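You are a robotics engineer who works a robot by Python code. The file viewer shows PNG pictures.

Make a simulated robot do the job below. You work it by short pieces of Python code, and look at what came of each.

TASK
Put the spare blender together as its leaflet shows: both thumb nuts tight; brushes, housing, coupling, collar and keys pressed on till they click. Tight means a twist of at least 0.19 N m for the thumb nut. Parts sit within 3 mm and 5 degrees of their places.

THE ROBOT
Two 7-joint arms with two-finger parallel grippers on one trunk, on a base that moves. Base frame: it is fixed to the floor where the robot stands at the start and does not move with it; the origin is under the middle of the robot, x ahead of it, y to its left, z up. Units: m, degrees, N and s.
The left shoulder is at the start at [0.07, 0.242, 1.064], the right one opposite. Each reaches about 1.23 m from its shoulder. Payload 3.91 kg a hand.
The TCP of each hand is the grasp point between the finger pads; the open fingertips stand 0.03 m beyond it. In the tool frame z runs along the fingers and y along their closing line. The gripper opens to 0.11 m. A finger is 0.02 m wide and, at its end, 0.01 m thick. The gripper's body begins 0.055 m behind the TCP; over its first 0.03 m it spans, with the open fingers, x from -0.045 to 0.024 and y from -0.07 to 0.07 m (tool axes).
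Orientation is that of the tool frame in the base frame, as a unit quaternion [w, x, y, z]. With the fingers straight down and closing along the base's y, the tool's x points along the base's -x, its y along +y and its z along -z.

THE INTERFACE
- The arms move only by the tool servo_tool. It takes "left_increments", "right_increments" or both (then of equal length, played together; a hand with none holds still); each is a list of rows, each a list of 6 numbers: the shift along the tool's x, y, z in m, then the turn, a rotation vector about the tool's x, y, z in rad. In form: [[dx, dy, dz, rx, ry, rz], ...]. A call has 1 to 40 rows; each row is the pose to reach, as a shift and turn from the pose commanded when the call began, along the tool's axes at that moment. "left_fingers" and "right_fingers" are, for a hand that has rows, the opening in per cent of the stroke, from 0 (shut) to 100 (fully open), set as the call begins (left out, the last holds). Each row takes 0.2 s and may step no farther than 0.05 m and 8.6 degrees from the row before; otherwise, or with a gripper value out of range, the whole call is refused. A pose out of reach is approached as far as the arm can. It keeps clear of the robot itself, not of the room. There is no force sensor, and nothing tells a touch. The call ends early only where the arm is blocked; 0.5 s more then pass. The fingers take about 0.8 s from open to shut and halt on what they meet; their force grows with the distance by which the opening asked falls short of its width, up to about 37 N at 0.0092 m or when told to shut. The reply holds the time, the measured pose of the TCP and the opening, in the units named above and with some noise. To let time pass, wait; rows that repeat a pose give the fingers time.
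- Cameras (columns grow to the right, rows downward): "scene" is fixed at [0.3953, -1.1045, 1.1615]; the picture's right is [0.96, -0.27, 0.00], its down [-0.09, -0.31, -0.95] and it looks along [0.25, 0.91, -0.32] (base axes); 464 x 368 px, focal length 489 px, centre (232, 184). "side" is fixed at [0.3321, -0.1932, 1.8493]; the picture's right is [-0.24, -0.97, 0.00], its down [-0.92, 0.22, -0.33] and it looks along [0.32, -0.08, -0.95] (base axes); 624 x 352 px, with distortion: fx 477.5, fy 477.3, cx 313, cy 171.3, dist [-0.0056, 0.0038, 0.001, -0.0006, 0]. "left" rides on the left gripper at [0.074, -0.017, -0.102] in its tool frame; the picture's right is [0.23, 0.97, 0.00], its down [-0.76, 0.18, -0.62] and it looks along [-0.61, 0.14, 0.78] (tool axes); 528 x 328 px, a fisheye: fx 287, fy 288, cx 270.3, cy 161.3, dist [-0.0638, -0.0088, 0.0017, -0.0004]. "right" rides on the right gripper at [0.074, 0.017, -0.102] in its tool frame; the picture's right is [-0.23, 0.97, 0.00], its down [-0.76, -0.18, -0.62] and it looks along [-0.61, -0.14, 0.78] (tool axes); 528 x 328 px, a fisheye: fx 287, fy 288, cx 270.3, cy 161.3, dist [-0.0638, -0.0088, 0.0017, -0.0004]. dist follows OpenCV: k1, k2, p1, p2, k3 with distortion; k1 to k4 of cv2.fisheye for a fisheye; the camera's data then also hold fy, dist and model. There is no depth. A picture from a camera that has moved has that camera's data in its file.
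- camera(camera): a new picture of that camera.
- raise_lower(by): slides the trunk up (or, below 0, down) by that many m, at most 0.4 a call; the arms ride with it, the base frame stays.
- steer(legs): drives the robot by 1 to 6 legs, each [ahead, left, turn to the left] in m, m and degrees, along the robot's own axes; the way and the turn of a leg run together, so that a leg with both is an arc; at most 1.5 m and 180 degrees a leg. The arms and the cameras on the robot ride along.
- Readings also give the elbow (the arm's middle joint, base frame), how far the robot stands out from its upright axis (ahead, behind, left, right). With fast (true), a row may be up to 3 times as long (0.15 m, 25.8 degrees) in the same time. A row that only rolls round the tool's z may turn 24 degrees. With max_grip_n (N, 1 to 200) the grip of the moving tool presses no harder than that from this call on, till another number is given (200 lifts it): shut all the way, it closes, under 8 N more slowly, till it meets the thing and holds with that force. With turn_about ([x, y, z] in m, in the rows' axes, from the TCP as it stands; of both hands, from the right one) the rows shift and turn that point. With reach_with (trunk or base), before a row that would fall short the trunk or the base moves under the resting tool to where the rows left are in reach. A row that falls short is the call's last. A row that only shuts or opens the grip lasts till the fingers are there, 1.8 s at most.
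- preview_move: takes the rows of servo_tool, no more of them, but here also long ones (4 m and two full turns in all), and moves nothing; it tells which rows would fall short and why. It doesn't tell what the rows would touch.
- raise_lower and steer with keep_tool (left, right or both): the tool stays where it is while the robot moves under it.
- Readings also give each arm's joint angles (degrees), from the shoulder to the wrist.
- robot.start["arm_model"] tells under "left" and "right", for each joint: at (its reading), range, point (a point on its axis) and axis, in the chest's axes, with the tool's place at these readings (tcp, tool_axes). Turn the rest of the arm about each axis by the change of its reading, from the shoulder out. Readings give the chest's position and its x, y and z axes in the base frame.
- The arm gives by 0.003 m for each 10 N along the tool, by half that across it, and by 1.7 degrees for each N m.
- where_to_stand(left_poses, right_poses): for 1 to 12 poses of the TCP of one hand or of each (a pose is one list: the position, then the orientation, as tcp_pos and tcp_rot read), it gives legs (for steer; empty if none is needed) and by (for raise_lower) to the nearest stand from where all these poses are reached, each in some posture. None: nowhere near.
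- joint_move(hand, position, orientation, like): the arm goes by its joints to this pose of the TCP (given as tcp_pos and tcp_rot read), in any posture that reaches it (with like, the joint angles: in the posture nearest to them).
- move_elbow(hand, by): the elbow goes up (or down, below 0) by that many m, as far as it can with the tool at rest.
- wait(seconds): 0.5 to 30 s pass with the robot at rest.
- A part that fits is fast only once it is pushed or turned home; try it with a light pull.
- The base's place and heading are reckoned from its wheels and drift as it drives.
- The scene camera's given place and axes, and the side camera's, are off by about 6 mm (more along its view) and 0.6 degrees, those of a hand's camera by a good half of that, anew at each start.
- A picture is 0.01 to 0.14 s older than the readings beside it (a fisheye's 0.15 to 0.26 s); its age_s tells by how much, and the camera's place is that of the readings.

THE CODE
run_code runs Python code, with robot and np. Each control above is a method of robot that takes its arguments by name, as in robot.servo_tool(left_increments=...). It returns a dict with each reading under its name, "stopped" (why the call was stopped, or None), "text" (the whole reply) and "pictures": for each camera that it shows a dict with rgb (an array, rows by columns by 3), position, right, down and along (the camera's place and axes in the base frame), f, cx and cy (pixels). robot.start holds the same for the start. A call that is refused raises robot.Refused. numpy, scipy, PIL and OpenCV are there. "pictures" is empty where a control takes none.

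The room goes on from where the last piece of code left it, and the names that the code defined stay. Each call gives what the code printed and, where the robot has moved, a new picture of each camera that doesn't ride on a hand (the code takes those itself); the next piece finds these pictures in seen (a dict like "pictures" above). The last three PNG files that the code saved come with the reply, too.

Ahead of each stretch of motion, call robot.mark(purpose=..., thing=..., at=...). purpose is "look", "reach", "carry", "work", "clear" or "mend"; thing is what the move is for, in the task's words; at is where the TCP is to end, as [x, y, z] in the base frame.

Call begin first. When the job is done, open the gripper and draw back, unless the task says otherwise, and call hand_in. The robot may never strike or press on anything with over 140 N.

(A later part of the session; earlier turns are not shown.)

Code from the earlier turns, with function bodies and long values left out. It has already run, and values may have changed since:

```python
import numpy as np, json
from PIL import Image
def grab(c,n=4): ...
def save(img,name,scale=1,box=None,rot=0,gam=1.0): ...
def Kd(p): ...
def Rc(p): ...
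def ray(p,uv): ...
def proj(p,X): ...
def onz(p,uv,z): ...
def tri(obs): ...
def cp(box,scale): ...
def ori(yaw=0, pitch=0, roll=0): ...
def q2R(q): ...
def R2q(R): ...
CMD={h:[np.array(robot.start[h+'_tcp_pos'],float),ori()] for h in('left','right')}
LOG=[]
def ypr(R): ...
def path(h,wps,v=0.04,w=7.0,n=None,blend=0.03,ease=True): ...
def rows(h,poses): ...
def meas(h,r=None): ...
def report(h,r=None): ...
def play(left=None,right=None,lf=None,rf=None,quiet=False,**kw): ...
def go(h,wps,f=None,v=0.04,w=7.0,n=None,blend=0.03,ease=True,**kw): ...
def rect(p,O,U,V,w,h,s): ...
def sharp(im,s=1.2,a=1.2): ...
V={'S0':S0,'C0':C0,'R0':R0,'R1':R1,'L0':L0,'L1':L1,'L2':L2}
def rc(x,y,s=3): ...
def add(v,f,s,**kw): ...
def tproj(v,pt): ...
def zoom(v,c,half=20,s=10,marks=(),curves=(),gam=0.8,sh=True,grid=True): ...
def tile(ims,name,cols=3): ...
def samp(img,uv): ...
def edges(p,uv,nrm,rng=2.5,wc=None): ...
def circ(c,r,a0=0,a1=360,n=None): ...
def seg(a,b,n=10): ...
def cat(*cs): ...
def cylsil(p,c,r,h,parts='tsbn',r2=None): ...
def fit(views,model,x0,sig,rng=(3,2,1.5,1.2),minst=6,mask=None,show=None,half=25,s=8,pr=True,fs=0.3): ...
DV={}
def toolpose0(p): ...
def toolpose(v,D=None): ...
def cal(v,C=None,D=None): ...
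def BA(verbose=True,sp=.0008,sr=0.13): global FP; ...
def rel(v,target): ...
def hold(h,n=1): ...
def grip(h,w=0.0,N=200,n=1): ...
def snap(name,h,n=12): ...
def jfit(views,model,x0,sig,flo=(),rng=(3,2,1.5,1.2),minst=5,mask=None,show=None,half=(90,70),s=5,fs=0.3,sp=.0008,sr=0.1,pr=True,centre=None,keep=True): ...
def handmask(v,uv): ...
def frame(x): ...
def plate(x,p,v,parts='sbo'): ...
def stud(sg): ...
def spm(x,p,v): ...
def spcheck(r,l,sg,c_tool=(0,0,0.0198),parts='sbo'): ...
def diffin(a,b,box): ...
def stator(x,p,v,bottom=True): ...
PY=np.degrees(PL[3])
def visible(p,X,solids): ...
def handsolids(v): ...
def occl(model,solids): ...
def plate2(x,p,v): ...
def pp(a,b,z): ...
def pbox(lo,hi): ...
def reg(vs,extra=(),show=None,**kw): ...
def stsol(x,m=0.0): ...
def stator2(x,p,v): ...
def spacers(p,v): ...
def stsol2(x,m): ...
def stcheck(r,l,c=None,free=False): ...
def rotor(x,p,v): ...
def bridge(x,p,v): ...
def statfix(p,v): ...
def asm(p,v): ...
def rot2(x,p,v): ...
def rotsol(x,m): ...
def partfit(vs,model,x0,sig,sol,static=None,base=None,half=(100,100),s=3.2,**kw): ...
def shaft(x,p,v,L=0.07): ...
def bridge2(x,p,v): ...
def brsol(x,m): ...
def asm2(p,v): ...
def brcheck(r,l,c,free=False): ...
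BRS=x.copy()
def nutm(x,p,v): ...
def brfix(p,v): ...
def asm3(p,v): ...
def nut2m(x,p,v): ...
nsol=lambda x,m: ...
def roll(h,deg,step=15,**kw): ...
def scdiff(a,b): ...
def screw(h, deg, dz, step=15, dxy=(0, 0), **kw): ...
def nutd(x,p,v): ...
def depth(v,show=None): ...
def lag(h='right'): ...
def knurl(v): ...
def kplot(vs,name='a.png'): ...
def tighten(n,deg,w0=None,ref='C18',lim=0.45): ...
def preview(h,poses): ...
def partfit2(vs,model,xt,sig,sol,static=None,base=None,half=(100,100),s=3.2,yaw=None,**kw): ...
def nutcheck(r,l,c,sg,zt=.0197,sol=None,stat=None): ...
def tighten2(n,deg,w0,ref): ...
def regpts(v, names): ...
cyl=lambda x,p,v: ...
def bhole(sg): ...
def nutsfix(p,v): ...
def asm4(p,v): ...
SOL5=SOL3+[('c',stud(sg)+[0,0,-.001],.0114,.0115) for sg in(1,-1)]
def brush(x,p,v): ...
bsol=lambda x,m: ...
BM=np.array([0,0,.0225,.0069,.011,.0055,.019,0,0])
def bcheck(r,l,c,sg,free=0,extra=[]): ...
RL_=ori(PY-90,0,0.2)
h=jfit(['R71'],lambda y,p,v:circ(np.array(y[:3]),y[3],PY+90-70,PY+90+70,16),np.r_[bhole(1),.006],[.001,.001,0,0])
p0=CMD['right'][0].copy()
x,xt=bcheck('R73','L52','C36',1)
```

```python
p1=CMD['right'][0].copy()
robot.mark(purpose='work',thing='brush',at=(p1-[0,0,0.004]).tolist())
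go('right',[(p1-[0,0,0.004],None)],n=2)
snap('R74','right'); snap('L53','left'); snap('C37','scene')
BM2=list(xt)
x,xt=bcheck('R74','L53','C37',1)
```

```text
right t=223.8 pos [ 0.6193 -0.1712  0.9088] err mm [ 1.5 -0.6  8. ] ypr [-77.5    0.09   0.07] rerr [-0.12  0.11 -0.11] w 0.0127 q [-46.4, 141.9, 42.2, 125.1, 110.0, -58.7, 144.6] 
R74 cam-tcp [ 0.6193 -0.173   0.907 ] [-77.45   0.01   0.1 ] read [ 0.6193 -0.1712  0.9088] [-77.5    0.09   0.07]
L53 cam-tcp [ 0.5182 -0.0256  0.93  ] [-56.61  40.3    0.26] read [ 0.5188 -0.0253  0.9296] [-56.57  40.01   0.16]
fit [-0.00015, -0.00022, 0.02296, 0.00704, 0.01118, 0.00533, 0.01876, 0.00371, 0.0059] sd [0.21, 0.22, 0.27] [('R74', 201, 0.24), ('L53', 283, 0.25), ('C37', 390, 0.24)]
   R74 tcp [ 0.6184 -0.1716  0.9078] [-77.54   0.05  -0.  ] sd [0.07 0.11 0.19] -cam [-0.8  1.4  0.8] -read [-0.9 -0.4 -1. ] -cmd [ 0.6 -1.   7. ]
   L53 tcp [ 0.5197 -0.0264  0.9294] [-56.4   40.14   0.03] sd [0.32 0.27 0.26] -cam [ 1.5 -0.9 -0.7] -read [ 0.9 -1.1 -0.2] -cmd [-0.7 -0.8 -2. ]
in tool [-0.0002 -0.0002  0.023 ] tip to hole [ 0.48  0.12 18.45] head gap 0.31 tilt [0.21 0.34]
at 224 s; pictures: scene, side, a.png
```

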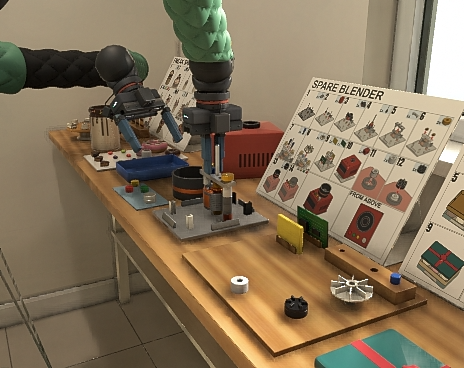

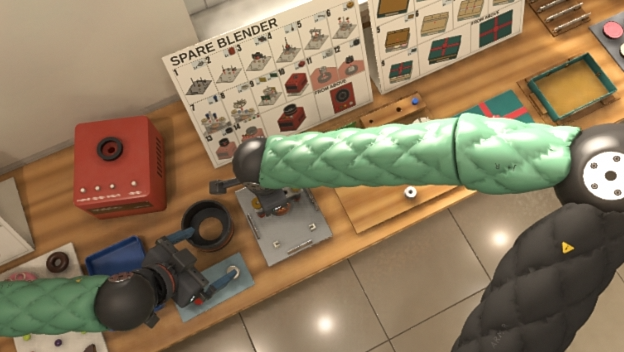

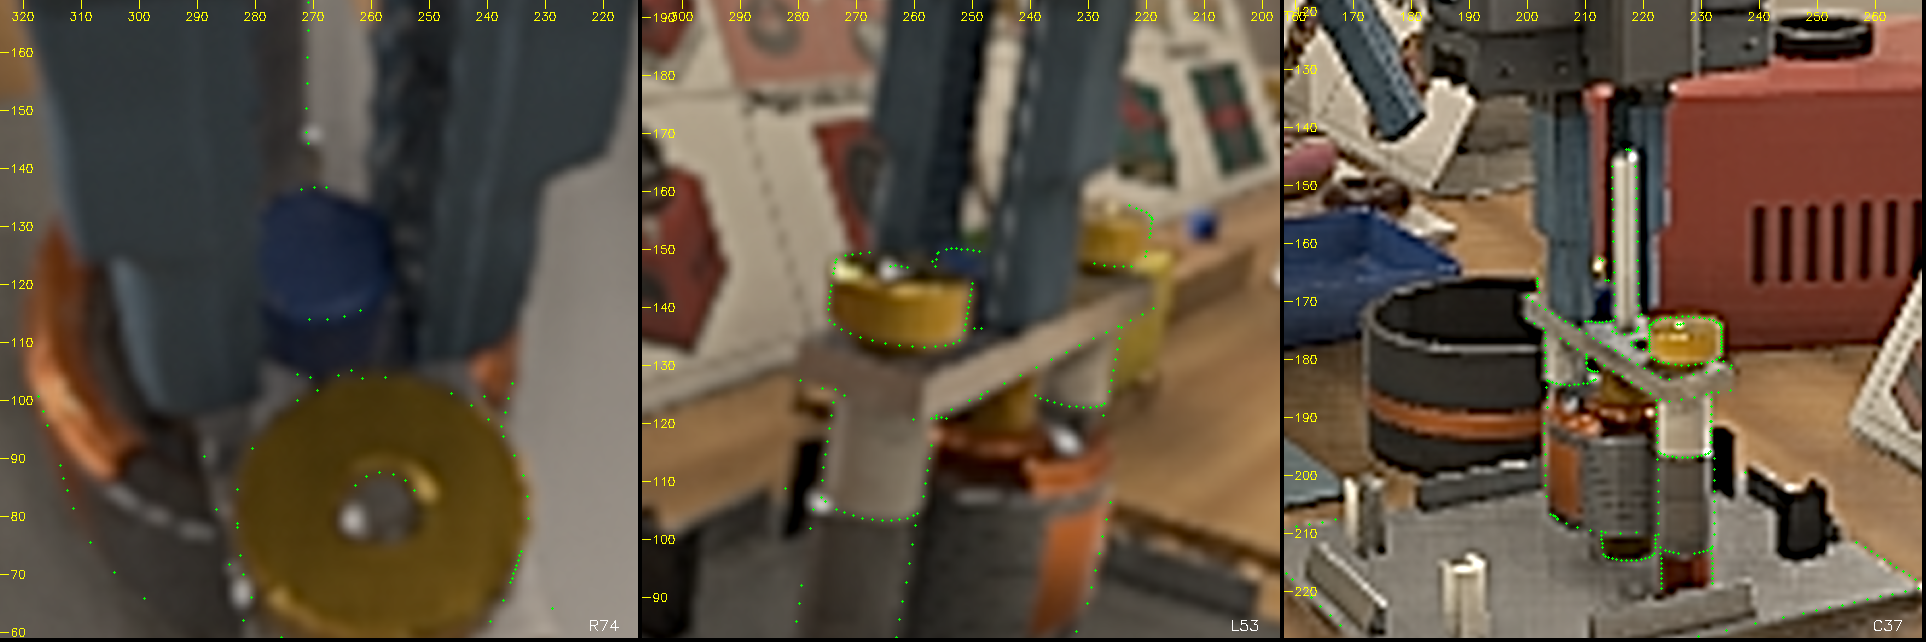

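```python
p2=CMD['right'][0].copy(); p2[2]=0.9097
robot.mark(purpose='work',thing='brush',at=p2.tolist())
go('right',[(p2,None)],n=2)
snap('R75','right'); snap('L54','left'); snap('C38','scene')
x,xt=bcheck('R75','L54','C38',1)
```

```text
right t=224.4 pos [ 0.6194 -0.1713  0.9088] err mm [ 1.6 -0.7 -0.9] ypr [-77.41  -0.     0.  ] rerr [-0.04  0.2  -0.02] w 0.0127 q [-46.2, 141.9, 42.2, 125.1, 110.3, -58.8, 144.5] 
R75 cam-tcp [ 0.619  -0.1716  0.9067] [-77.4   -0.08  -0.1 ] read [ 0.6194 -0.1713  0.9088] [-77.41  -0.     0.  ]
L54 cam-tcp [ 0.52   -0.0259  0.9297] [-56.56  40.13   0.11] read [ 0.5211 -0.0247  0.9293] [-56.66  40.14   0.25]
fit [-0.00014, -0.00011, 0.02291, 0.00704, 0.01118, 0.00533, 0.01876, 0.00371, 0.0059] sd [0.22, 0.23, 0.27] [('R75', 209, 0.26), ('L54', 280, 0.27), ('C38', 391, 0.24)]
   R75 tcp [ 0.6186 -0.1716  0.9079] [-77.54  -0.04  -0.16] sd [0.07 0.11 0.19] -cam [-0.3  0.   1.2] -read [-0.8 -0.3 -0.9] -cmd [ 0.8 -1.  -1.8]
   L54 tcp [ 0.5207 -0.0265  0.9288] [-56.44  40.09   0.02] sd [0.32 0.27 0.26] -cam [ 0.7 -0.6 -0.9] -read [-0.4 -1.8 -0.5] -cmd [ 0.3 -0.8 -2.6]
in tool [-0.0001 -0.0001  0.0229] tip to hole [ 0.27  0.04 18.3 ] head gap 0.46 tilt [0.21 0.34]
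at 224 s; pictures: scene, side, a.png
```

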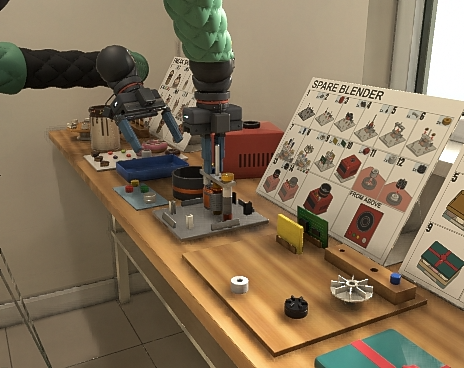

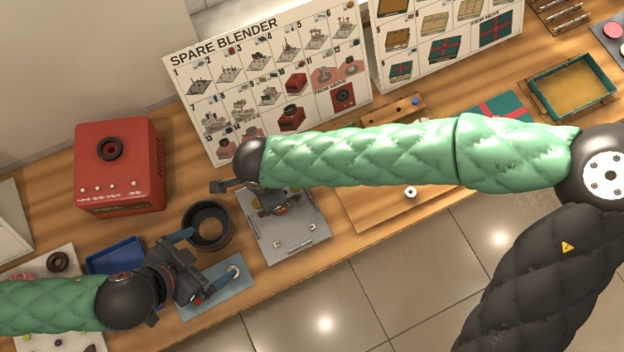

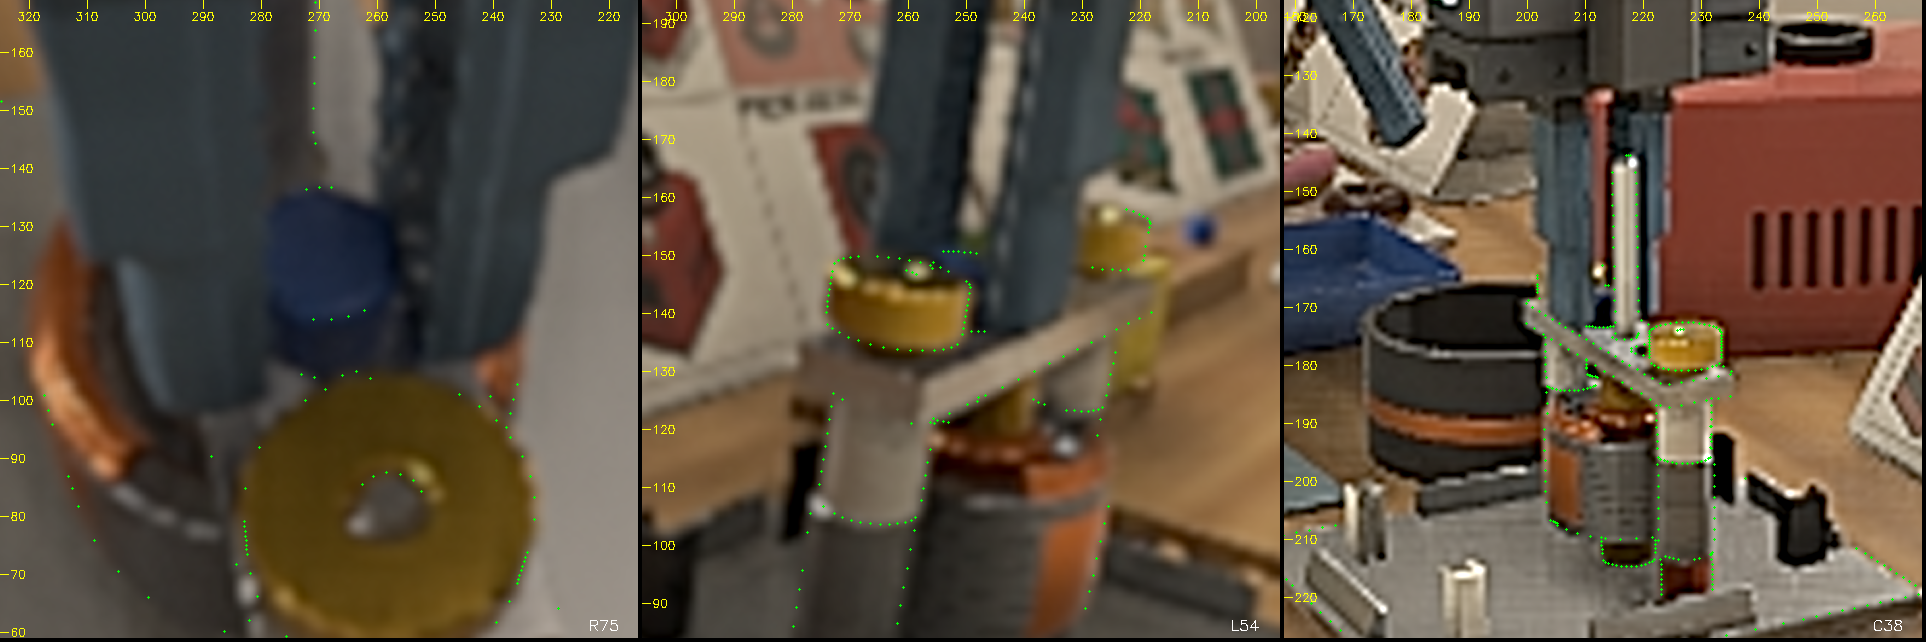

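```python
prev=None
for e in [l for l in LOG if l[0]=='right'][-40:]:
    h,t,cp,cR,mp,mR=e
    print(round(t,1),cp.round(4),'dz cmd',None if prev is None else round((cp[2]-prev[2])*1e3,1),'err',((mp-cp)*1e3).round(1),round(ypr(cR)[0],1))
    prev=cp
```

```text
150.8 [ 0.6126 -0.1448  0.9094] dz cmd None err [ 1.2  0.  -1.7] -95.0
157.1 [ 0.7023 -0.4787  0.8228] dz cmd -86.6 err [ 0.4 -0.8 -1.9] 103.6
158.3 [ 0.7023 -0.4787  0.8228] dz cmd 0.0 err [ 0.5 -0.8 -2.1] 103.6
162.3 [ 0.6318 -0.2313  0.925 ] dz cmd 102.2 err [ 0.8 -2.4 -3. ] -136.0
163.1 [ 0.6322 -0.2294  0.923 ] dz cmd -2.0 err [ 0.8 -2.  -2.3] -136.0
164.5 [ 0.632  -0.2295  0.9098] dz cmd -13.2 err [ 2.1 -2.4  0.9] -136.0
168.2 [ 0.632  -0.2295  0.9098] dz cmd 0.0 err [ 1.4 -1.  -2.3] -98.0
169.7 [ 0.632  -0.2295  0.9098] dz cmd 0.0 err [ 1.8 -1.  -1.8] -98.0
173.3 [ 0.632  -0.2295  0.9116] dz cmd 1.8 err [ 1.9 -1.6 -1.9] -136.0
174.3 [ 0.632  -0.2295  0.9116] dz cmd 0.0 err [ 1.2 -2.5 -1.6] -136.0
178.1 [ 0.632  -0.2295  0.9105] dz cmd -1.1 err [ 0.5 -2.6 -2.8] -98.0
178.8 [ 0.632  -0.2295  0.9105] dz cmd 0.0 err [-0.4  0.3 -2.3] -98.0
182.3 [ 0.632  -0.2295  0.9107] dz cmd 0.2 err [ 1.  -1.6 -2.2] -136.0
183.2 [ 0.632  -0.2295  0.9107] dz cmd 0.0 err [ 0.8 -1.1 -1.7] -136.0
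187.1 [ 0.632  -0.2295  0.9096] dz cmd -1.1 err [ 1.3 -0.8 -2.9] -98.0
187.6 [ 0.632  -0.2295  0.9096] dz cmd 0.0 err [ 1.7 -1.8 -1.2] -98.0
191.1 [ 0.632  -0.2295  0.9099] dz cmd 0.3 err [ 1.7 -1.5 -1.6] -136.0
192.0 [ 0.632  -0.2295  0.9099] dz cmd 0.0 err [ 2.  -1.7 -1.9] -136.0
195.6 [ 0.632  -0.2295  0.9088] dz cmd -1.1 err [ 0.7 -0.8 -1.9] -98.0
196.6 [ 0.632  -0.2295  0.9088] dz cmd 0.0 err [ 0.  -0.3 -2.5] -98.0
200.1 [ 0.632  -0.2295  0.9092] dz cmd 0.4 err [ 1.8 -1.8 -2.7] -136.0
200.8 [ 0.632  -0.2295  0.9092] dz cmd 0.0 err [ 1.9 -2.3 -3.2] -136.0
202.9 [ 0.632  -0.2295  0.9089] dz cmd -0.3 err [ 0.1 -2.  -2. ] 94.0
203.7 [ 0.632  -0.2295  0.9089] dz cmd 0.0 err [ 0.1 -1.9 -2.1] 72.0
204.5 [ 0.632  -0.2295  0.9089] dz cmd 0.0 err [ 0.1 -1.8 -2.1] 50.0
205.3 [ 0.632  -0.2295  0.9089] dz cmd 0.0 err [ 1.8 -1.3 -1.9] 28.0
206.2 [ 0.632  -0.2295  0.9089] dz cmd 0.0 err [ 1.4 -2.8 -1. ] 6.0
207.0 [ 0.632  -0.2295  0.9089] dz cmd 0.0 err [ 1.  -2.6 -0.8] -16.0
207.8 [ 0.632  -0.2295  0.9089] dz cmd 0.0 err [ 1.3 -2.6 -0.9] -17.6
208.6 [ 0.632  -0.2295  0.9089] dz cmd 0.0 err [ 1.2 -2.6 -0.9] -19.2
209.4 [ 0.632  -0.2295  0.9089] dz cmd 0.0 err [ 0.5  0.1 -1.4] -19.2
212.7 [ 0.7844 -0.5183  0.8555] dz cmd -53.4 err [ 1.8 -0.8 -3.2] -77.4
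213.9 [ 0.7844 -0.5183  0.843 ] dz cmd -12.5 err [ 1.4 -0.6 -1.7] -77.4
214.7 [ 0.7844 -0.5183  0.843 ] dz cmd 0.0 err [ 1.9 -0.2 -2.4] -77.4
219.7 [ 0.6176 -0.1704  0.9348] dz cmd 91.8 err [ 0.7 -1.1 -1.8] -77.4
220.8 [ 0.6183 -0.1698  0.9298] dz cmd -5.0 err [ 0.9  0.1 -2.2] -77.4
221.9 [ 0.6178 -0.1706  0.9228] dz cmd -7.0 err [ 0.9 -1.8 -2.5] -77.4
223.2 [ 0.6178 -0.1706  0.9048] dz cmd -18.0 err [ 1.5 -0.7  4.1] -77.4
223.8 [ 0.6178 -0.1706  0.9008] dz cmd -4.0 err [ 1.5 -0.6  8. ] -77.4
224.4 [ 0.6178 -0.1706  0.9097] dz cmd 8.9 err [ 1.6 -0.7 -0.9] -77.4
at 224 s; pictures: none, as the robot has not moved
```

```python
for i in range(40,76):
    v='R%d'%i
    if v in V and V[v].get('cmd') is not None:
        t,R=toolpose(v); t0,_=toolpose0(v)
        print(v,v in DV,V[v]['cmd'][0].round(4),'true-cmd',((t-V[v]['cmd'][0])*1e3).round(1),'cam-cmd',((t0-V[v]['cmd'][0])*1e3).round(1),'read-cmd',((V[v]['meas'][0]-V[v]['cmd'][0])*1e3).round(1),round(ypr(R)[0]))
```

```text
R40 True [ 0.6129 -0.1449  0.9155] true-cmd [ 1.5 -1.3  0. ] cam-cmd [ 2.2 -2.9 -0.9] read-cmd [ 2.5 -0.4 -1.5] -132
R41 True [ 0.6127 -0.1447  0.9107] true-cmd [ 1.2 -1.4  1.2] cam-cmd [ 1.9 -1.   1.1] read-cmd [ 2.2 -0.5  0.8] -132
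R42 True [ 0.6127 -0.1447  0.9107] true-cmd [ 1.5 -0.  -0.7] cam-cmd [ 0.5 -0.7  0.2] read-cmd [ 2.3 -0.1  0.3] 108
R43 True [ 0.6124 -0.1449  0.9097] true-cmd [ 1.5 -1.2  0.3] cam-cmd [ 0.2 -1.8  0.1] read-cmd [ 2.9 -0.4  0.2] -84
R44 True [ 0.6124 -0.1449  0.9115] true-cmd [-0.2 -1.6 -2.3] cam-cmd [ 0.5 -1.8 -1.1] read-cmd [ 0.2 -1.  -1.8] -132
R45 False [ 0.6126 -0.1448  0.9095] true-cmd [ 1.6 -0.8 -1.6] cam-cmd [ 1.6 -0.8 -1.6] read-cmd [ 1.6  0.1 -2. ] 72
R46 False [ 0.6126 -0.1448  0.909 ] true-cmd [ 0.2 -2.6 -2.1] cam-cmd [ 0.2 -2.6 -2.1] read-cmd [ 1.6 -0.8 -2.1] -88
R47 False [ 0.6126 -0.1448  0.9098] true-cmd [ 0.6 -1.9 -1.2] cam-cmd [ 0.6 -1.9 -1.2] read-cmd [ 0.8 -0.7 -2.1] -132
R48 False [ 0.6126 -0.1448  0.909 ] true-cmd [ 0.9 -0.9 -2.9] cam-cmd [ 0.9 -0.9 -2.9] read-cmd [ 1.1 -1.3 -2.5] 72
R49 False [ 0.6126 -0.1448  0.9086] true-cmd [ 1.5 -0.8 -1.5] cam-cmd [ 1.5 -0.8 -1.5] read-cmd [ 1.3 -1.4 -2.4] -8
R50 False [ 0.6126 -0.1448  0.9084] true-cmd [ 2.  -0.9 -1.1] cam-cmd [ 2.  -0.9 -1.1] read-cmd [ 1.1 -1.5 -2.3] -88
R51 False [ 0.6126 -0.1448  0.9089] true-cmd [ 0.9 -0.8 -2.5] cam-cmd [ 0.9 -0.8 -2.5] read-cmd [ 1.7 -1.7 -2.9] 38
R52 False [ 0.6126 -0.1448  0.9089] true-cmd [ 1.1 -2.4 -1.8] cam-cmd [ 1.1 -2.4 -1.8] read-cmd [ 1.2 -0.6 -2.7] 10
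R53 False [ 0.6126 -0.1448  0.9089] true-cmd [ 0.9 -1.4 -2.6] cam-cmd [ 0.9 -1.4 -2.6] read-cmd [ 0.   1.  -1.2] -70
R54 False [ 0.6126 -0.1448  0.9092] true-cmd [ 0.3 -1.4 -2.1] cam-cmd [ 0.3 -1.4 -2.1] read-cmd [ 1.5 -1.3 -2.3] 146
R55 False [ 0.6126 -0.1448  0.9092] true-cmd [ 1.3 -1.4 -2. ] cam-cmd [ 1.3 -1.4 -2. ] read-cmd [ 0.6 -0.7 -2.1] -4
R56 False [ 0.6126 -0.1448  0.9092] true-cmd [ 1.1 -1.1 -1.9] cam-cmd [ 1.1 -1.1 -1.9] read-cmd [ 0.7 -0.6 -2.3] -94
R57 False [ 0.6126 -0.1448  0.9094] true-cmd [ 0.7 -1.9 -0.3] cam-cmd [ 0.7 -1.9 -0.3] read-cmd [ 1.4 -0.6 -1.4] -169
R58 False [ 0.6126 -0.1448  0.9094] true-cmd [ 2.5 -2.4 -0.7] cam-cmd [ 2.5 -2.4 -0.7] read-cmd [ 1.4  0.4 -2.1] -79
R59 False [ 0.7023 -0.4787  0.8228] true-cmd [-0.1 -1.6 -2.1] cam-cmd [-0.1 -1.6 -2.1] read-cmd [ 0.4 -0.8 -1.9] 103
R60 False [ 0.7023 -0.4787  0.8228] true-cmd [-0.4 -1.2 -2.4] cam-cmd [-0.4 -1.2 -2.4] read-cmd [ 0.5 -0.8 -2.1] 104
R61 True [ 0.6318 -0.2313  0.925 ] true-cmd [ 1.  -2.5 -0.1] cam-cmd [ 1.2 -3.  -3.3] read-cmd [ 0.8 -2.4 -3. ] -136
R62 True [ 0.6322 -0.2294  0.923 ] true-cmd [ 1.3 -2.1  0.3] cam-cmd [ 0.4 -4.  -0. ] read-cmd [ 0.8 -2.  -2.3] -136
R63 True [ 0.632  -0.2295  0.9098] true-cmd [ 1.6 -2.4  2.2] cam-cmd [ 1.5 -2.   1.6] read-cmd [ 2.1 -2.4  0.9] -136
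R64 False [ 0.632  -0.2295  0.9098] true-cmd [ 0.7 -2.8 -1.5] cam-cmd [ 0.7 -2.8 -1.5] read-cmd [ 1.4 -1.  -2.3] -98
R66 False [ 0.632  -0.2295  0.9089] true-cmd [ 0.1 -2.  -2.5] cam-cmd [ 0.1 -2.  -2.5] read-cmd [ 1.  -2.6 -0.8] -16
R67 False [ 0.7844 -0.5183  0.8555] true-cmd [ 1.1 -2.2 -1.9] cam-cmd [ 1.1 -2.2 -1.9] read-cmd [ 1.8 -0.8 -3.2] -77
R68 False [ 0.7844 -0.5183  0.843 ] true-cmd [ 1.2 -0.7 -2.2] cam-cmd [ 1.2 -0.7 -2.2] read-cmd [ 1.4 -0.6 -1.7] -77
R69 False [ 0.7844 -0.5183  0.843 ] true-cmd [ 1.  -2.2 -1. ] cam-cmd [ 1.  -2.2 -1. ] read-cmd [ 1.9 -0.2 -2.4] -77
R70 True [ 0.6176 -0.1704  0.9348] true-cmd [ 0.  -1.4 -1.2] cam-cmd [-0.1 -1.9 -1.6] read-cmd [ 0.7 -1.1 -1.8] -77
R71 True [ 0.6183 -0.1698  0.9298] true-cmd [ 0.7 -0.9 -0.8] cam-cmd [ 2.3 -1.  -2.3] read-cmd [ 0.9  0.1 -2.2] -78
R72 True [ 0.6178 -0.1706  0.9228] true-cmd [ 0.6 -1.6  0.1] cam-cmd [ 1.9 -1.5 -2.6] read-cmd [ 0.9 -1.8 -2.5] -78
R73 True [ 0.6178 -0.1706  0.9048] true-cmd [ 0.6 -1.   3. ] cam-cmd [ 1.4 -2.5  2.2] read-cmd [ 1.5 -0.7  4.1] -77
R74 True [ 0.6178 -0.1706  0.9008] true-cmd [ 0.6 -1.   7. ] cam-cmd [ 1.4 -2.4  6.1] read-cmd [ 1.5 -0.6  8. ] -78
R75 True [ 0.6178 -0.1706  0.9097] true-cmd [ 0.8 -1.  -1.8] cam-cmd [ 1.1 -1.  -3. ] read-cmd [ 1.6 -0.7 -0.9] -78
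at 224 s; pictures: none, as the robot has not moved
```

```python
p2=CMD['right'][0].copy(); p2[2]=0.9110
robot.mark(purpose='work',thing='brush',at=p2.tolist())
go('right',[(p2,None)],n=1)
snap('R76','right'); snap('L55','left'); snap('C39','scene')
x,xt=bcheck('R76','L55','C39',1)
```

```text
right t=225.1 pos [ 0.6186 -0.1706  0.9103] err mm [ 0.8 -0.  -0.7] ypr [-77.41  -0.16   0.02] rerr [ 0.12  0.21 -0.02] w 0.0127 q [-46.0, 141.7, 42.3, 125.2, 110.4, -58.9, 144.5] 
R76 cam-tcp [ 0.6181 -0.1718  0.9092] [-77.39  -0.1   -0.08] read [ 0.6186 -0.1706  0.9103] [-77.41  -0.16   0.02]
L55 cam-tcp [ 0.5186 -0.0256  0.9299] [-56.62  40.29   0.24] read [ 0.5193 -0.0249  0.9306] [-56.66  40.14   0.25]
fit [-0.00022, 0.00023, 0.02283, 0.00704, 0.01118, 0.00533, 0.01876, 0.00371, 0.0059] sd [0.22, 0.23, 0.3] [('R76', 203, 0.22), ('L55', 290, 0.26), ('C39', 393, 0.26)]
   R76 tcp [ 0.6188 -0.1715  0.9086] [-77.46  -0.09  -0.09] sd [0.07 0.11 0.19] -cam [ 0.7  0.3 -0.6] -read [ 0.2 -0.9 -1.7] -cmd [ 1.  -0.9 -2.4]
   L55 tcp [ 0.5202 -0.026   0.9292] [-56.5   40.21   0.13] sd [0.32 0.28 0.26] -cam [ 1.6 -0.5 -0.8] -read [ 0.9 -1.1 -1.4] -cmd [-0.2 -0.4 -2.2]
in tool [-0.0002  0.0002  0.0228] tip to hole [-0.27 -0.08 17.48] head gap 1.28 tilt [0.21 0.34]
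at 225 s; pictures: scene, side, a.png
```

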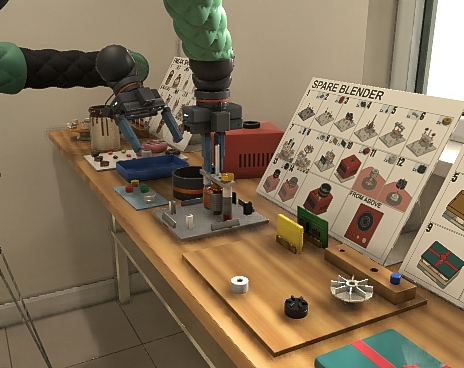

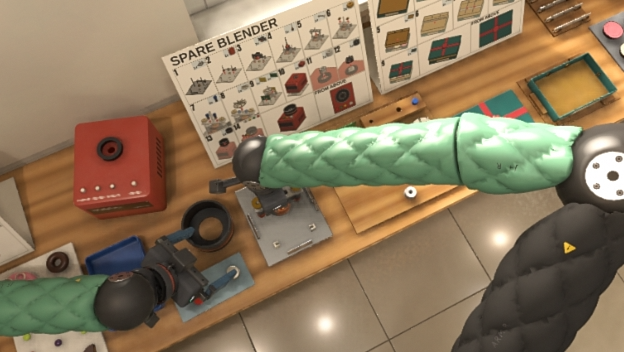

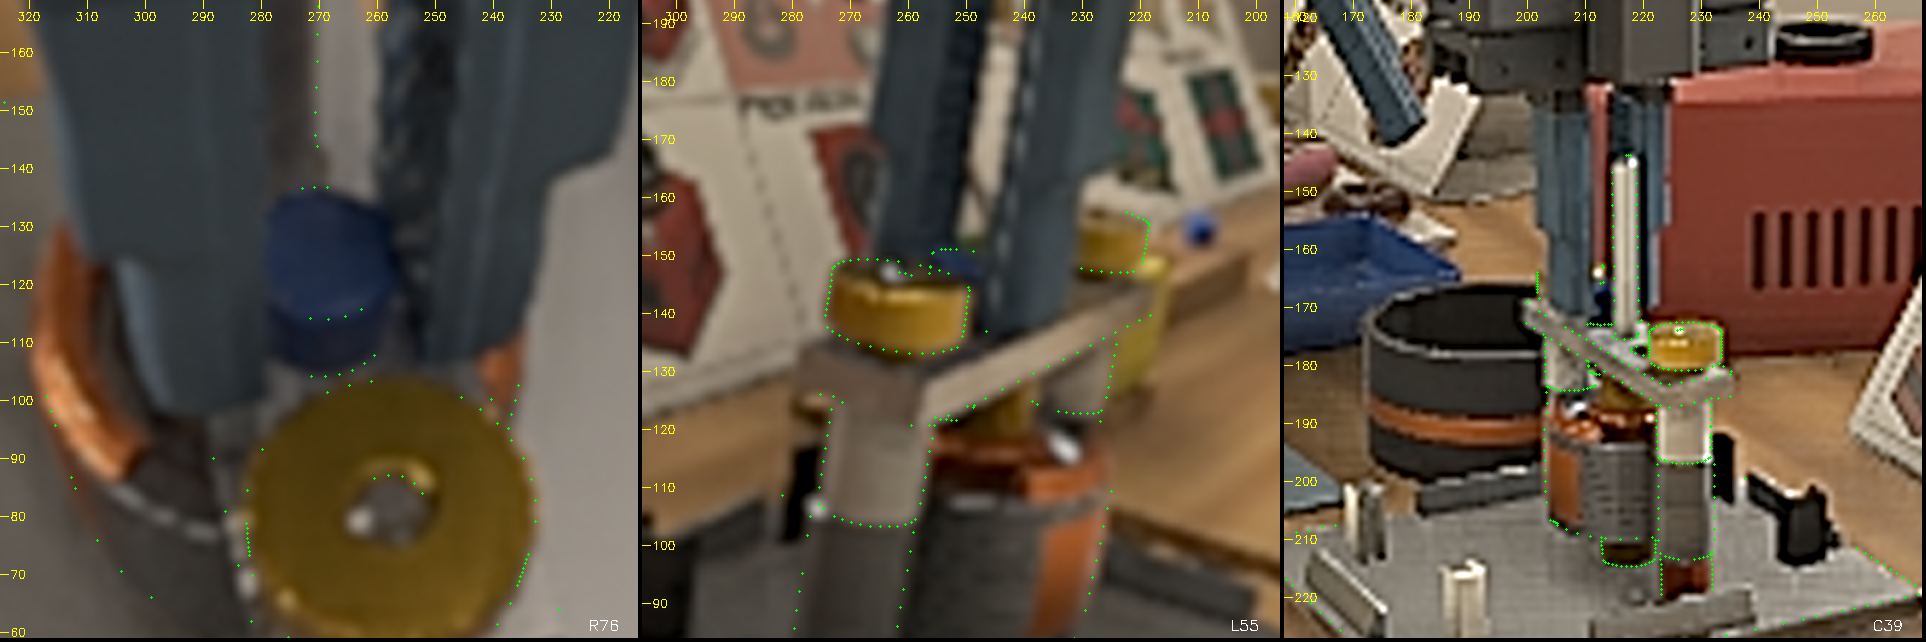

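```python
p2=CMD['right'][0].copy(); p2[2]=0.9130
robot.mark(purpose='work',thing='brush',at=p2.tolist())
go('right',[(p2,None)],n=1)
snap('R77','right'); snap('L56','left'); snap('C40','scene')
x,xt=bcheck('R77','L56','C40',1)
```

```text
right t=225.7 pos [ 0.6189 -0.1713  0.9113] err mm [ 1.1 -0.7 -1.7] ypr [-77.41  -0.16   0.02] rerr [ 0.12  0.21 -0.02] w 0.0127 q [-45.9, 141.7, 42.4, 125.2, 110.6, -59.0, 144.4] 
R77 cam-tcp [ 0.6197 -0.1724  0.9107] [-77.39   0.02  -0.04] read [ 0.6189 -0.1713  0.9113] [-77.41  -0.16   0.02]
L56 cam-tcp [ 0.5187 -0.0257  0.9296] [-56.61  40.28   0.22] read [ 0.5194 -0.025   0.9302] [-56.66  40.14   0.25]
fit [0.00023, 0.00017, 0.02314, 0.00704, 0.01118, 0.00533, 0.01876, 0.00371, 0.0059] sd [0.24, 0.22, 0.29] [('R77', 212, 0.24), ('L56', 276, 0.28), ('C40', 388, 0.26)]
   R77 tcp [ 0.6184 -0.1715  0.9116] [-77.53  -0.09  -0.09] sd [0.07 0.11 0.19] -cam [-1.3  0.9  0.9] -read [-0.5 -0.2  0.3] -cmd [ 0.6 -0.9 -1.4]
   L56 tcp [ 0.5202 -0.0265  0.9291] [-56.49  40.17   0.11] sd [0.32 0.28 0.26] -cam [ 1.6 -0.8 -0.5] -read [ 0.8 -1.5 -1.1] -cmd [-0.2 -0.8 -2.3]
in tool [0.0002 0.0002 0.0231] tip to hole [ 0.25 -0.48 14.82] head gap 3.94 tilt [0.21 0.34]
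at 226 s; pictures: scene, side, a.png
```

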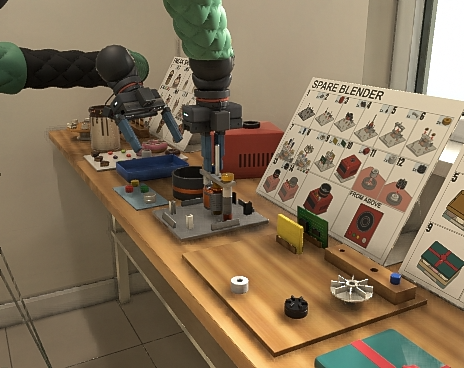

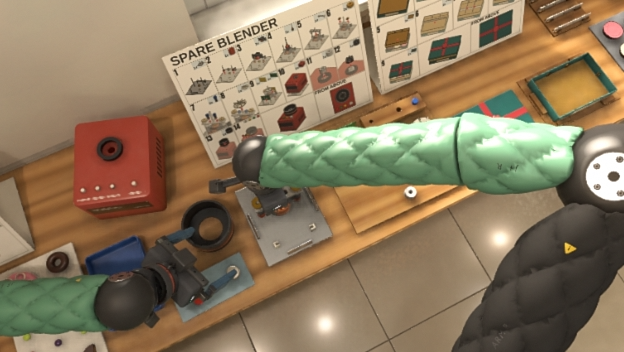

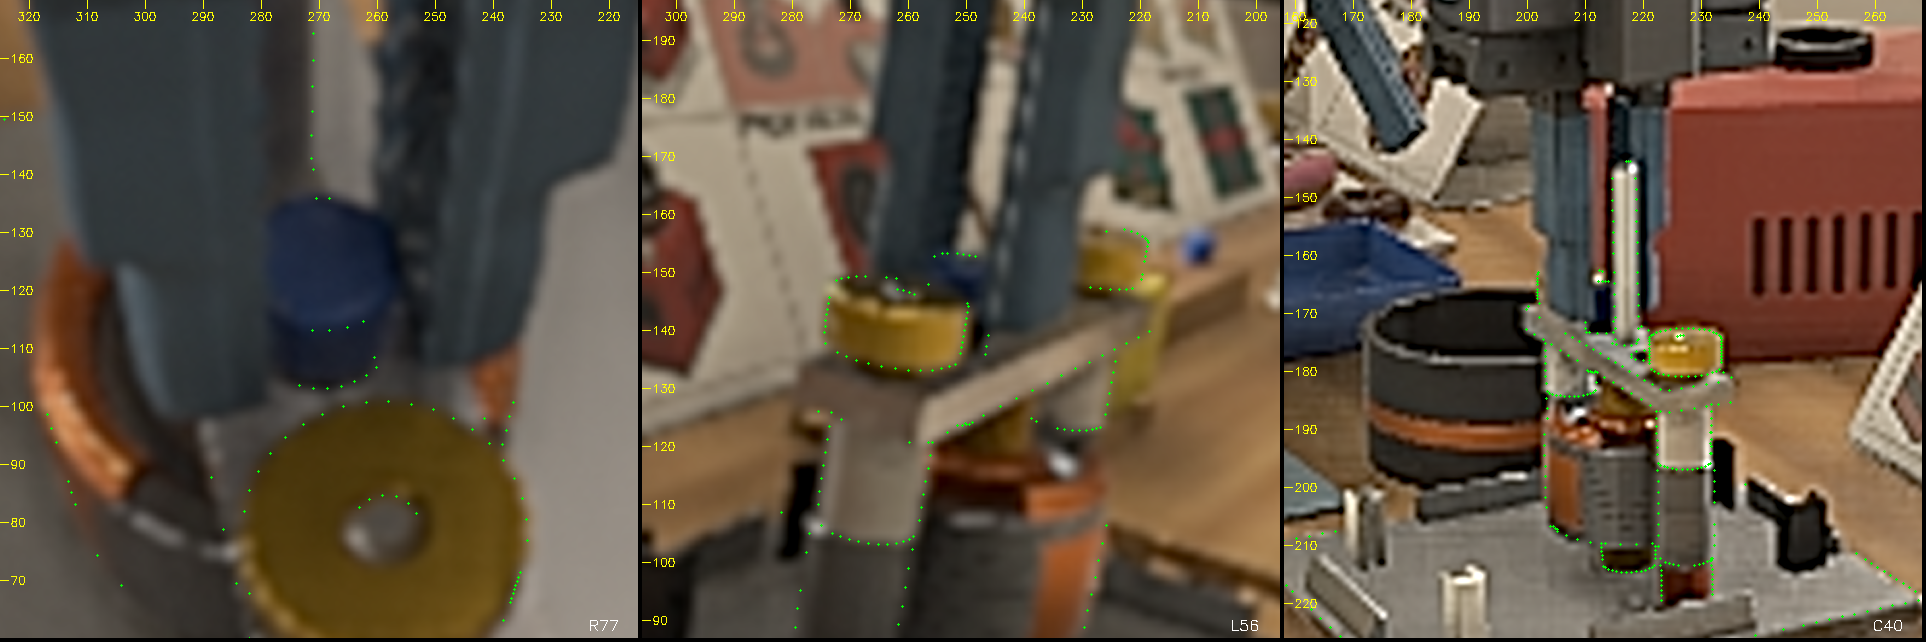

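```python
p2=CMD['right'][0].copy(); p2[2]=0.9300
robot.mark(purpose='mend',thing='brush',at=p2.tolist())
go('right',[(p2,None)],n=3)
snap('R78','right'); snap('L57','left'); snap('C41','scene')
x,xt=bcheck('R78','L57','C41',1)
```

```text
right t=226.6 pos [ 0.6196 -0.1724  0.9299] err mm [ 1.8 -1.8 -0.1] ypr [-77.34  -0.16   0.02] rerr [0.12 0.21 0.05] w 0.0127 q [-44.8, 141.1, 43.3, 125.0, 112.0, -60.6, 143.5] 
R78 cam-tcp [ 0.6197 -0.1728  0.9288] [-77.41  -0.11   0.03] read [ 0.6196 -0.1724  0.9299] [-77.34  -0.16   0.02]
L57 cam-tcp [ 0.5187 -0.0257  0.9296] [-56.61  40.28   0.22] read [ 0.5194 -0.025   0.9302] [-56.66  40.14   0.25]
fit [-0.00022, -0.00014, 0.02317, 0.00704, 0.01118, 0.00533, 0.01876, 0.00371, 0.0059] sd [0.16, 0.09, 0.25] [('R78', 236, 0.21), ('L57', 339, 0.24), ('C41', 427, 0.26)]
   R78 tcp [ 0.6188 -0.1721  0.9285] [-77.5   -0.13  -0.08] sd [0.09 0.12 0.2 ] -cam [-0.9  0.7 -0.4] -read [-0.8  0.3 -1.4] -cmd [ 1.  -1.5 -1.5]
   L57 tcp [ 0.5199 -0.0264  0.9291] [-56.42  40.19   0.07] sd [0.31 0.26 0.25] -cam [ 1.3 -0.7 -0.4] -read [ 0.5 -1.4 -1.1] -cmd [-0.5 -0.7 -2.3]
in tool [-0.0002 -0.0001  0.0232] tip to hole [ 0.03  0.6  -2.02] head gap 20.78 tilt [0.21 0.34]
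at 227 s; pictures: scene, side, a.png
```

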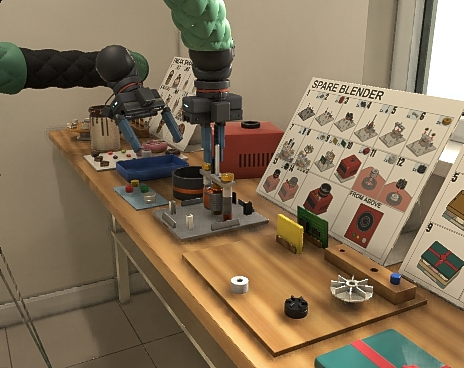

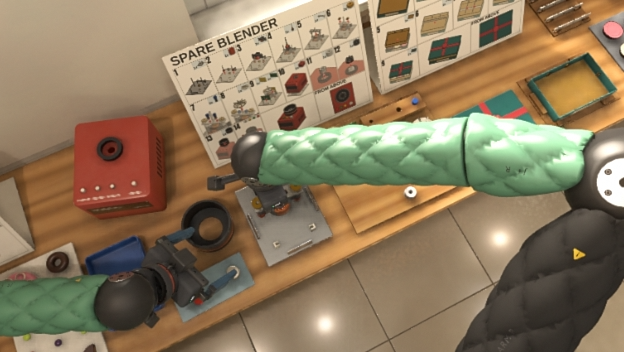

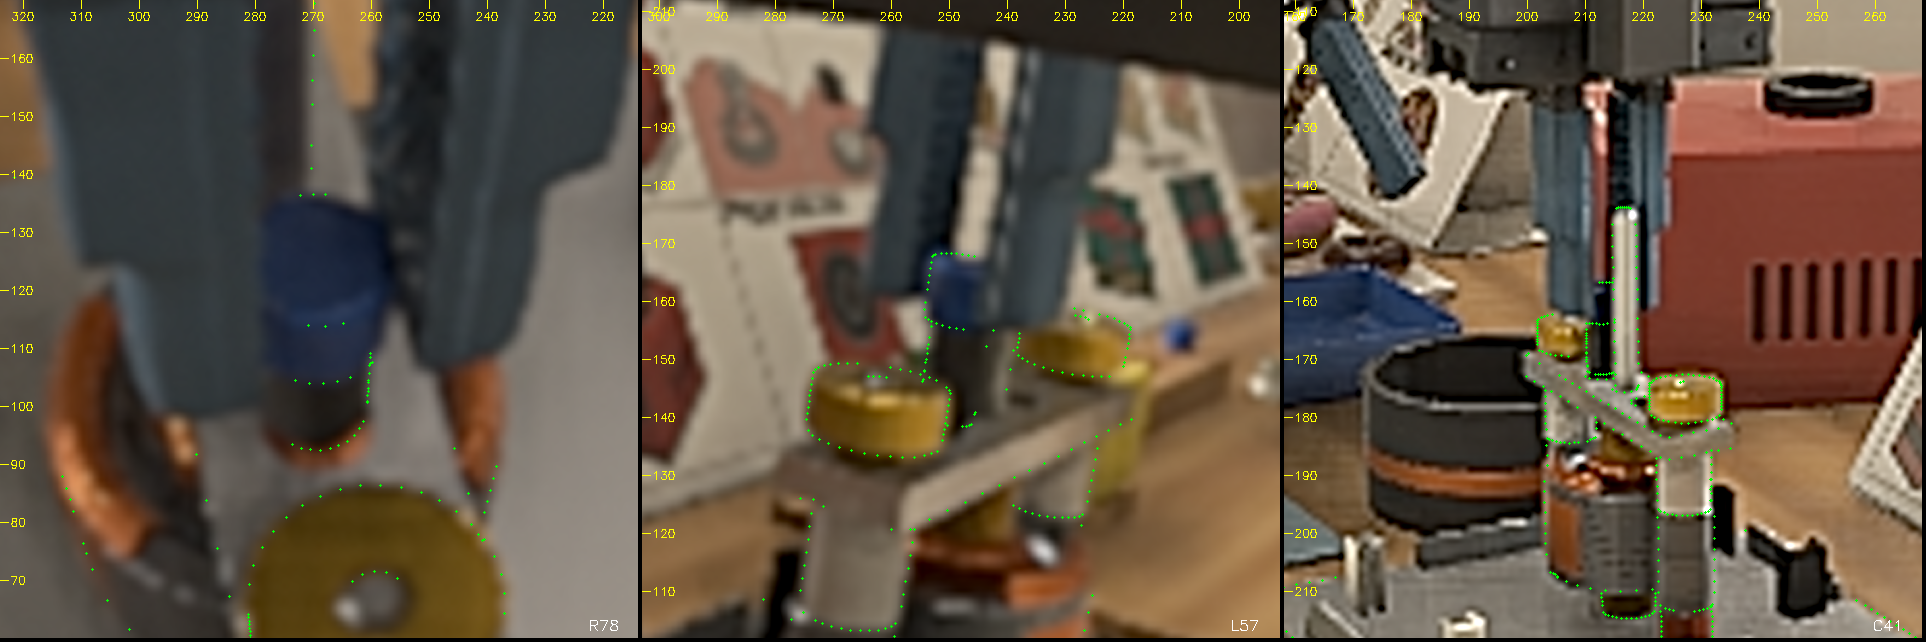

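```python
p2=CMD['right'][0].copy(); p2[1]+=0.0003
robot.mark(purpose='work',thing='brush',at=[p2[0],p2[1],0.896])
p2[2]=0.920
go('right',[(p2,None)],n=2)
e=meas('right')[0][2]-p2[2]
if e<0.003:
    p2[2]=0.896
    go('right',[(p2,None)],n=7)
snap('R79','right'); snap('L58','left'); snap('C42','scene')
x,xt=bcheck('R79','L58','C42',1)
```

```text
right t=227.4 pos [ 0.6193 -0.1712  0.917 ] err mm [ 1.5 -0.9 -3. ] ypr [-77.41  -0.16   0.02] rerr [ 0.12  0.21 -0.02] w 0.0127 q [-45.5, 141.4, 42.8, 125.1, 111.1, -59.8, 144.0] 
right t=229.1 pos [ 0.6187 -0.1713  0.9029] err mm [ 0.9 -1.   6.9] ypr [-77.34  -0.     0.  ] rerr [-0.04  0.2   0.05] w 0.0128 q [-46.9, 141.8, 42.4, 125.0, 109.7, -58.8, 144.7] 
R79 cam-tcp [ 0.6178 -0.172   0.9035] [-77.29   0.13  -0.02] read [ 0.6187 -0.1713  0.9029] [-77.34  -0.     0.  ]
L58 cam-tcp [ 0.5182 -0.0264  0.9289] [-56.66  40.15   0.23] read [ 0.5187 -0.025   0.9288] [-56.64  40.05   0.19]
fit [-0.00165, -0.0002, 0.02265, 0.00704, 0.01118, 0.00533, 0.01876, 0.00371, 0.0059] sd [0.27, 0.23, 0.34] [('R79', 204, 0.25), ('L58', 287, 0.28), ('C42', 382, 0.27)]
   R79 tcp [ 0.6185 -0.1713  0.905 ] [-77.44   0.01  -0.07] sd [0.07 0.1  0.19] -cam [0.7 0.7 1.6] -read [-0.2  0.   2.1] -cmd [ 0.7 -1.   9. ]
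   L58 tcp [ 0.5198 -0.0265  0.9293] [-56.48  40.11   0.09] sd [0.31 0.27 0.26] -cam [ 1.6 -0.1  0.4] -read [ 1.1 -1.5  0.5] -cmd [-0.7 -0.9 -2.2]
in tool [-0.0017 -0.0002  0.0227] tip to hole [ 0.12  1.25 20.9 ] head gap -2.14 tilt [0.21 0.34]
at 229 s; pictures: scene, side, a.png
```

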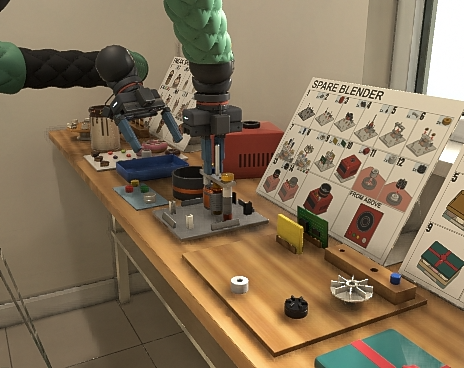

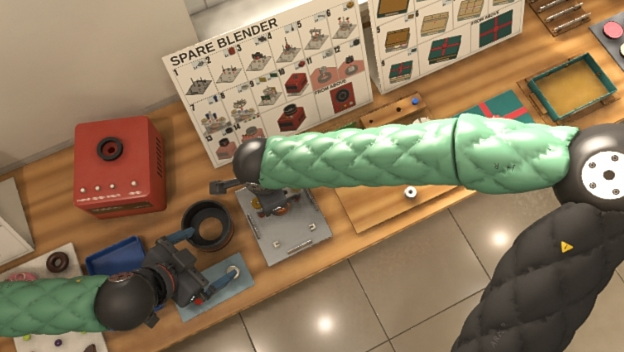

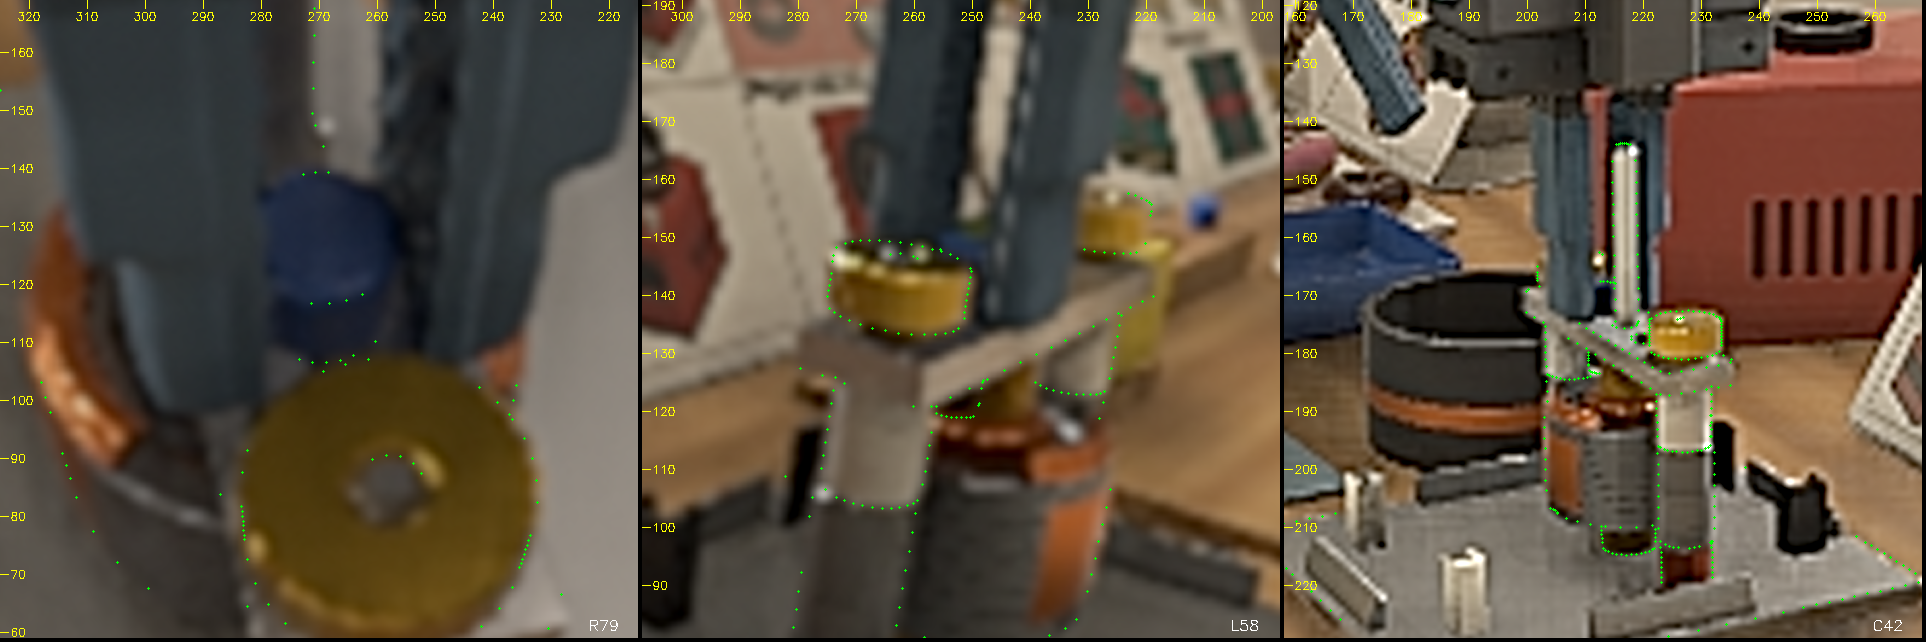

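```python
print(BM)
def bfix(r,l,c,sg,extra=[],z=None):
    x0=np.array(BM,float); x0[:3]=bhole(sg)+[0,0,BM[4] if z is None else z]; x0[7:]=0
    x=partfit([r,l,c],brush,x0,[.0005,.0005,.002,0,0,0,0,0,0],bsol,static=asm4,base=SOL5+extra,half=(35,35),s=9,centre=x0[:3]-[0,0,.01])
    print('head gap %.2f'%((x[2]-x[4]-BRS[2])*1e3),'xy',((x[:2]-bhole(sg)[:2])*1e3).round(2)); return x
bfix('R74','L53','C37',1); Image.open('a.png').save('b.png')
bfix('R79','L58','C42',1)
```

```text
[0.     0.     0.0225 0.007  0.0112 0.0053 0.0188 0.0037 0.0059]
fit [0.61827, -0.17191, 0.88478, 0.00704, 0.01118, 0.00533, 0.01876, 0.0, 0.0] sd [0.27, 0.2, 0.24] [('R74', 203, 0.25), ('L53', 283, 0.25), ('C37', 384, 0.24)]
   R74 tcp [ 0.6185 -0.1716  0.9079] [-77.53   0.05  -0.02] sd [0.07 0.11 0.2 ] -cam [-0.8  1.4  0.9] -read [-0.8 -0.4 -0.9] -cmd [ 0.6 -1.   7.1]
   L53 tcp [ 0.5197 -0.0264  0.9293] [-56.41  40.14   0.03] sd [0.32 0.27 0.26] -cam [ 1.5 -0.9 -0.7] -read [ 0.9 -1.1 -0.3] -cmd [-0.7 -0.8 -2.1]
head gap 0.25 xy [-0.37 -0.03]
fit [0.61833, -0.17176, 0.88486, 0.00704, 0.01118, 0.00533, 0.01876, 0.0, 0.0] sd [0.33, 0.22, 0.25] [('R79', 200, 0.23), ('L58', 281, 0.28), ('C42', 379, 0.26)]
   R79 tcp [ 0.6185 -0.1713  0.9052] [-77.43   0.    -0.08] sd [0.07 0.11 0.19] -cam [0.7 0.7 1.7] -read [-0.2  0.   2.3] -cmd [ 0.7 -1.   9.2]
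   L58 tcp [ 0.5198 -0.0266  0.9291] [-56.45  40.12   0.06] sd [0.31 0.27 0.26] -cam [ 1.7 -0.2  0.2] -read [ 1.1 -1.6  0.3] -cmd [-0.6 -1.  -2.3]
head gap 0.33 xy [-0.3   0.12]
at 229 s; pictures: b.png, a.png
```

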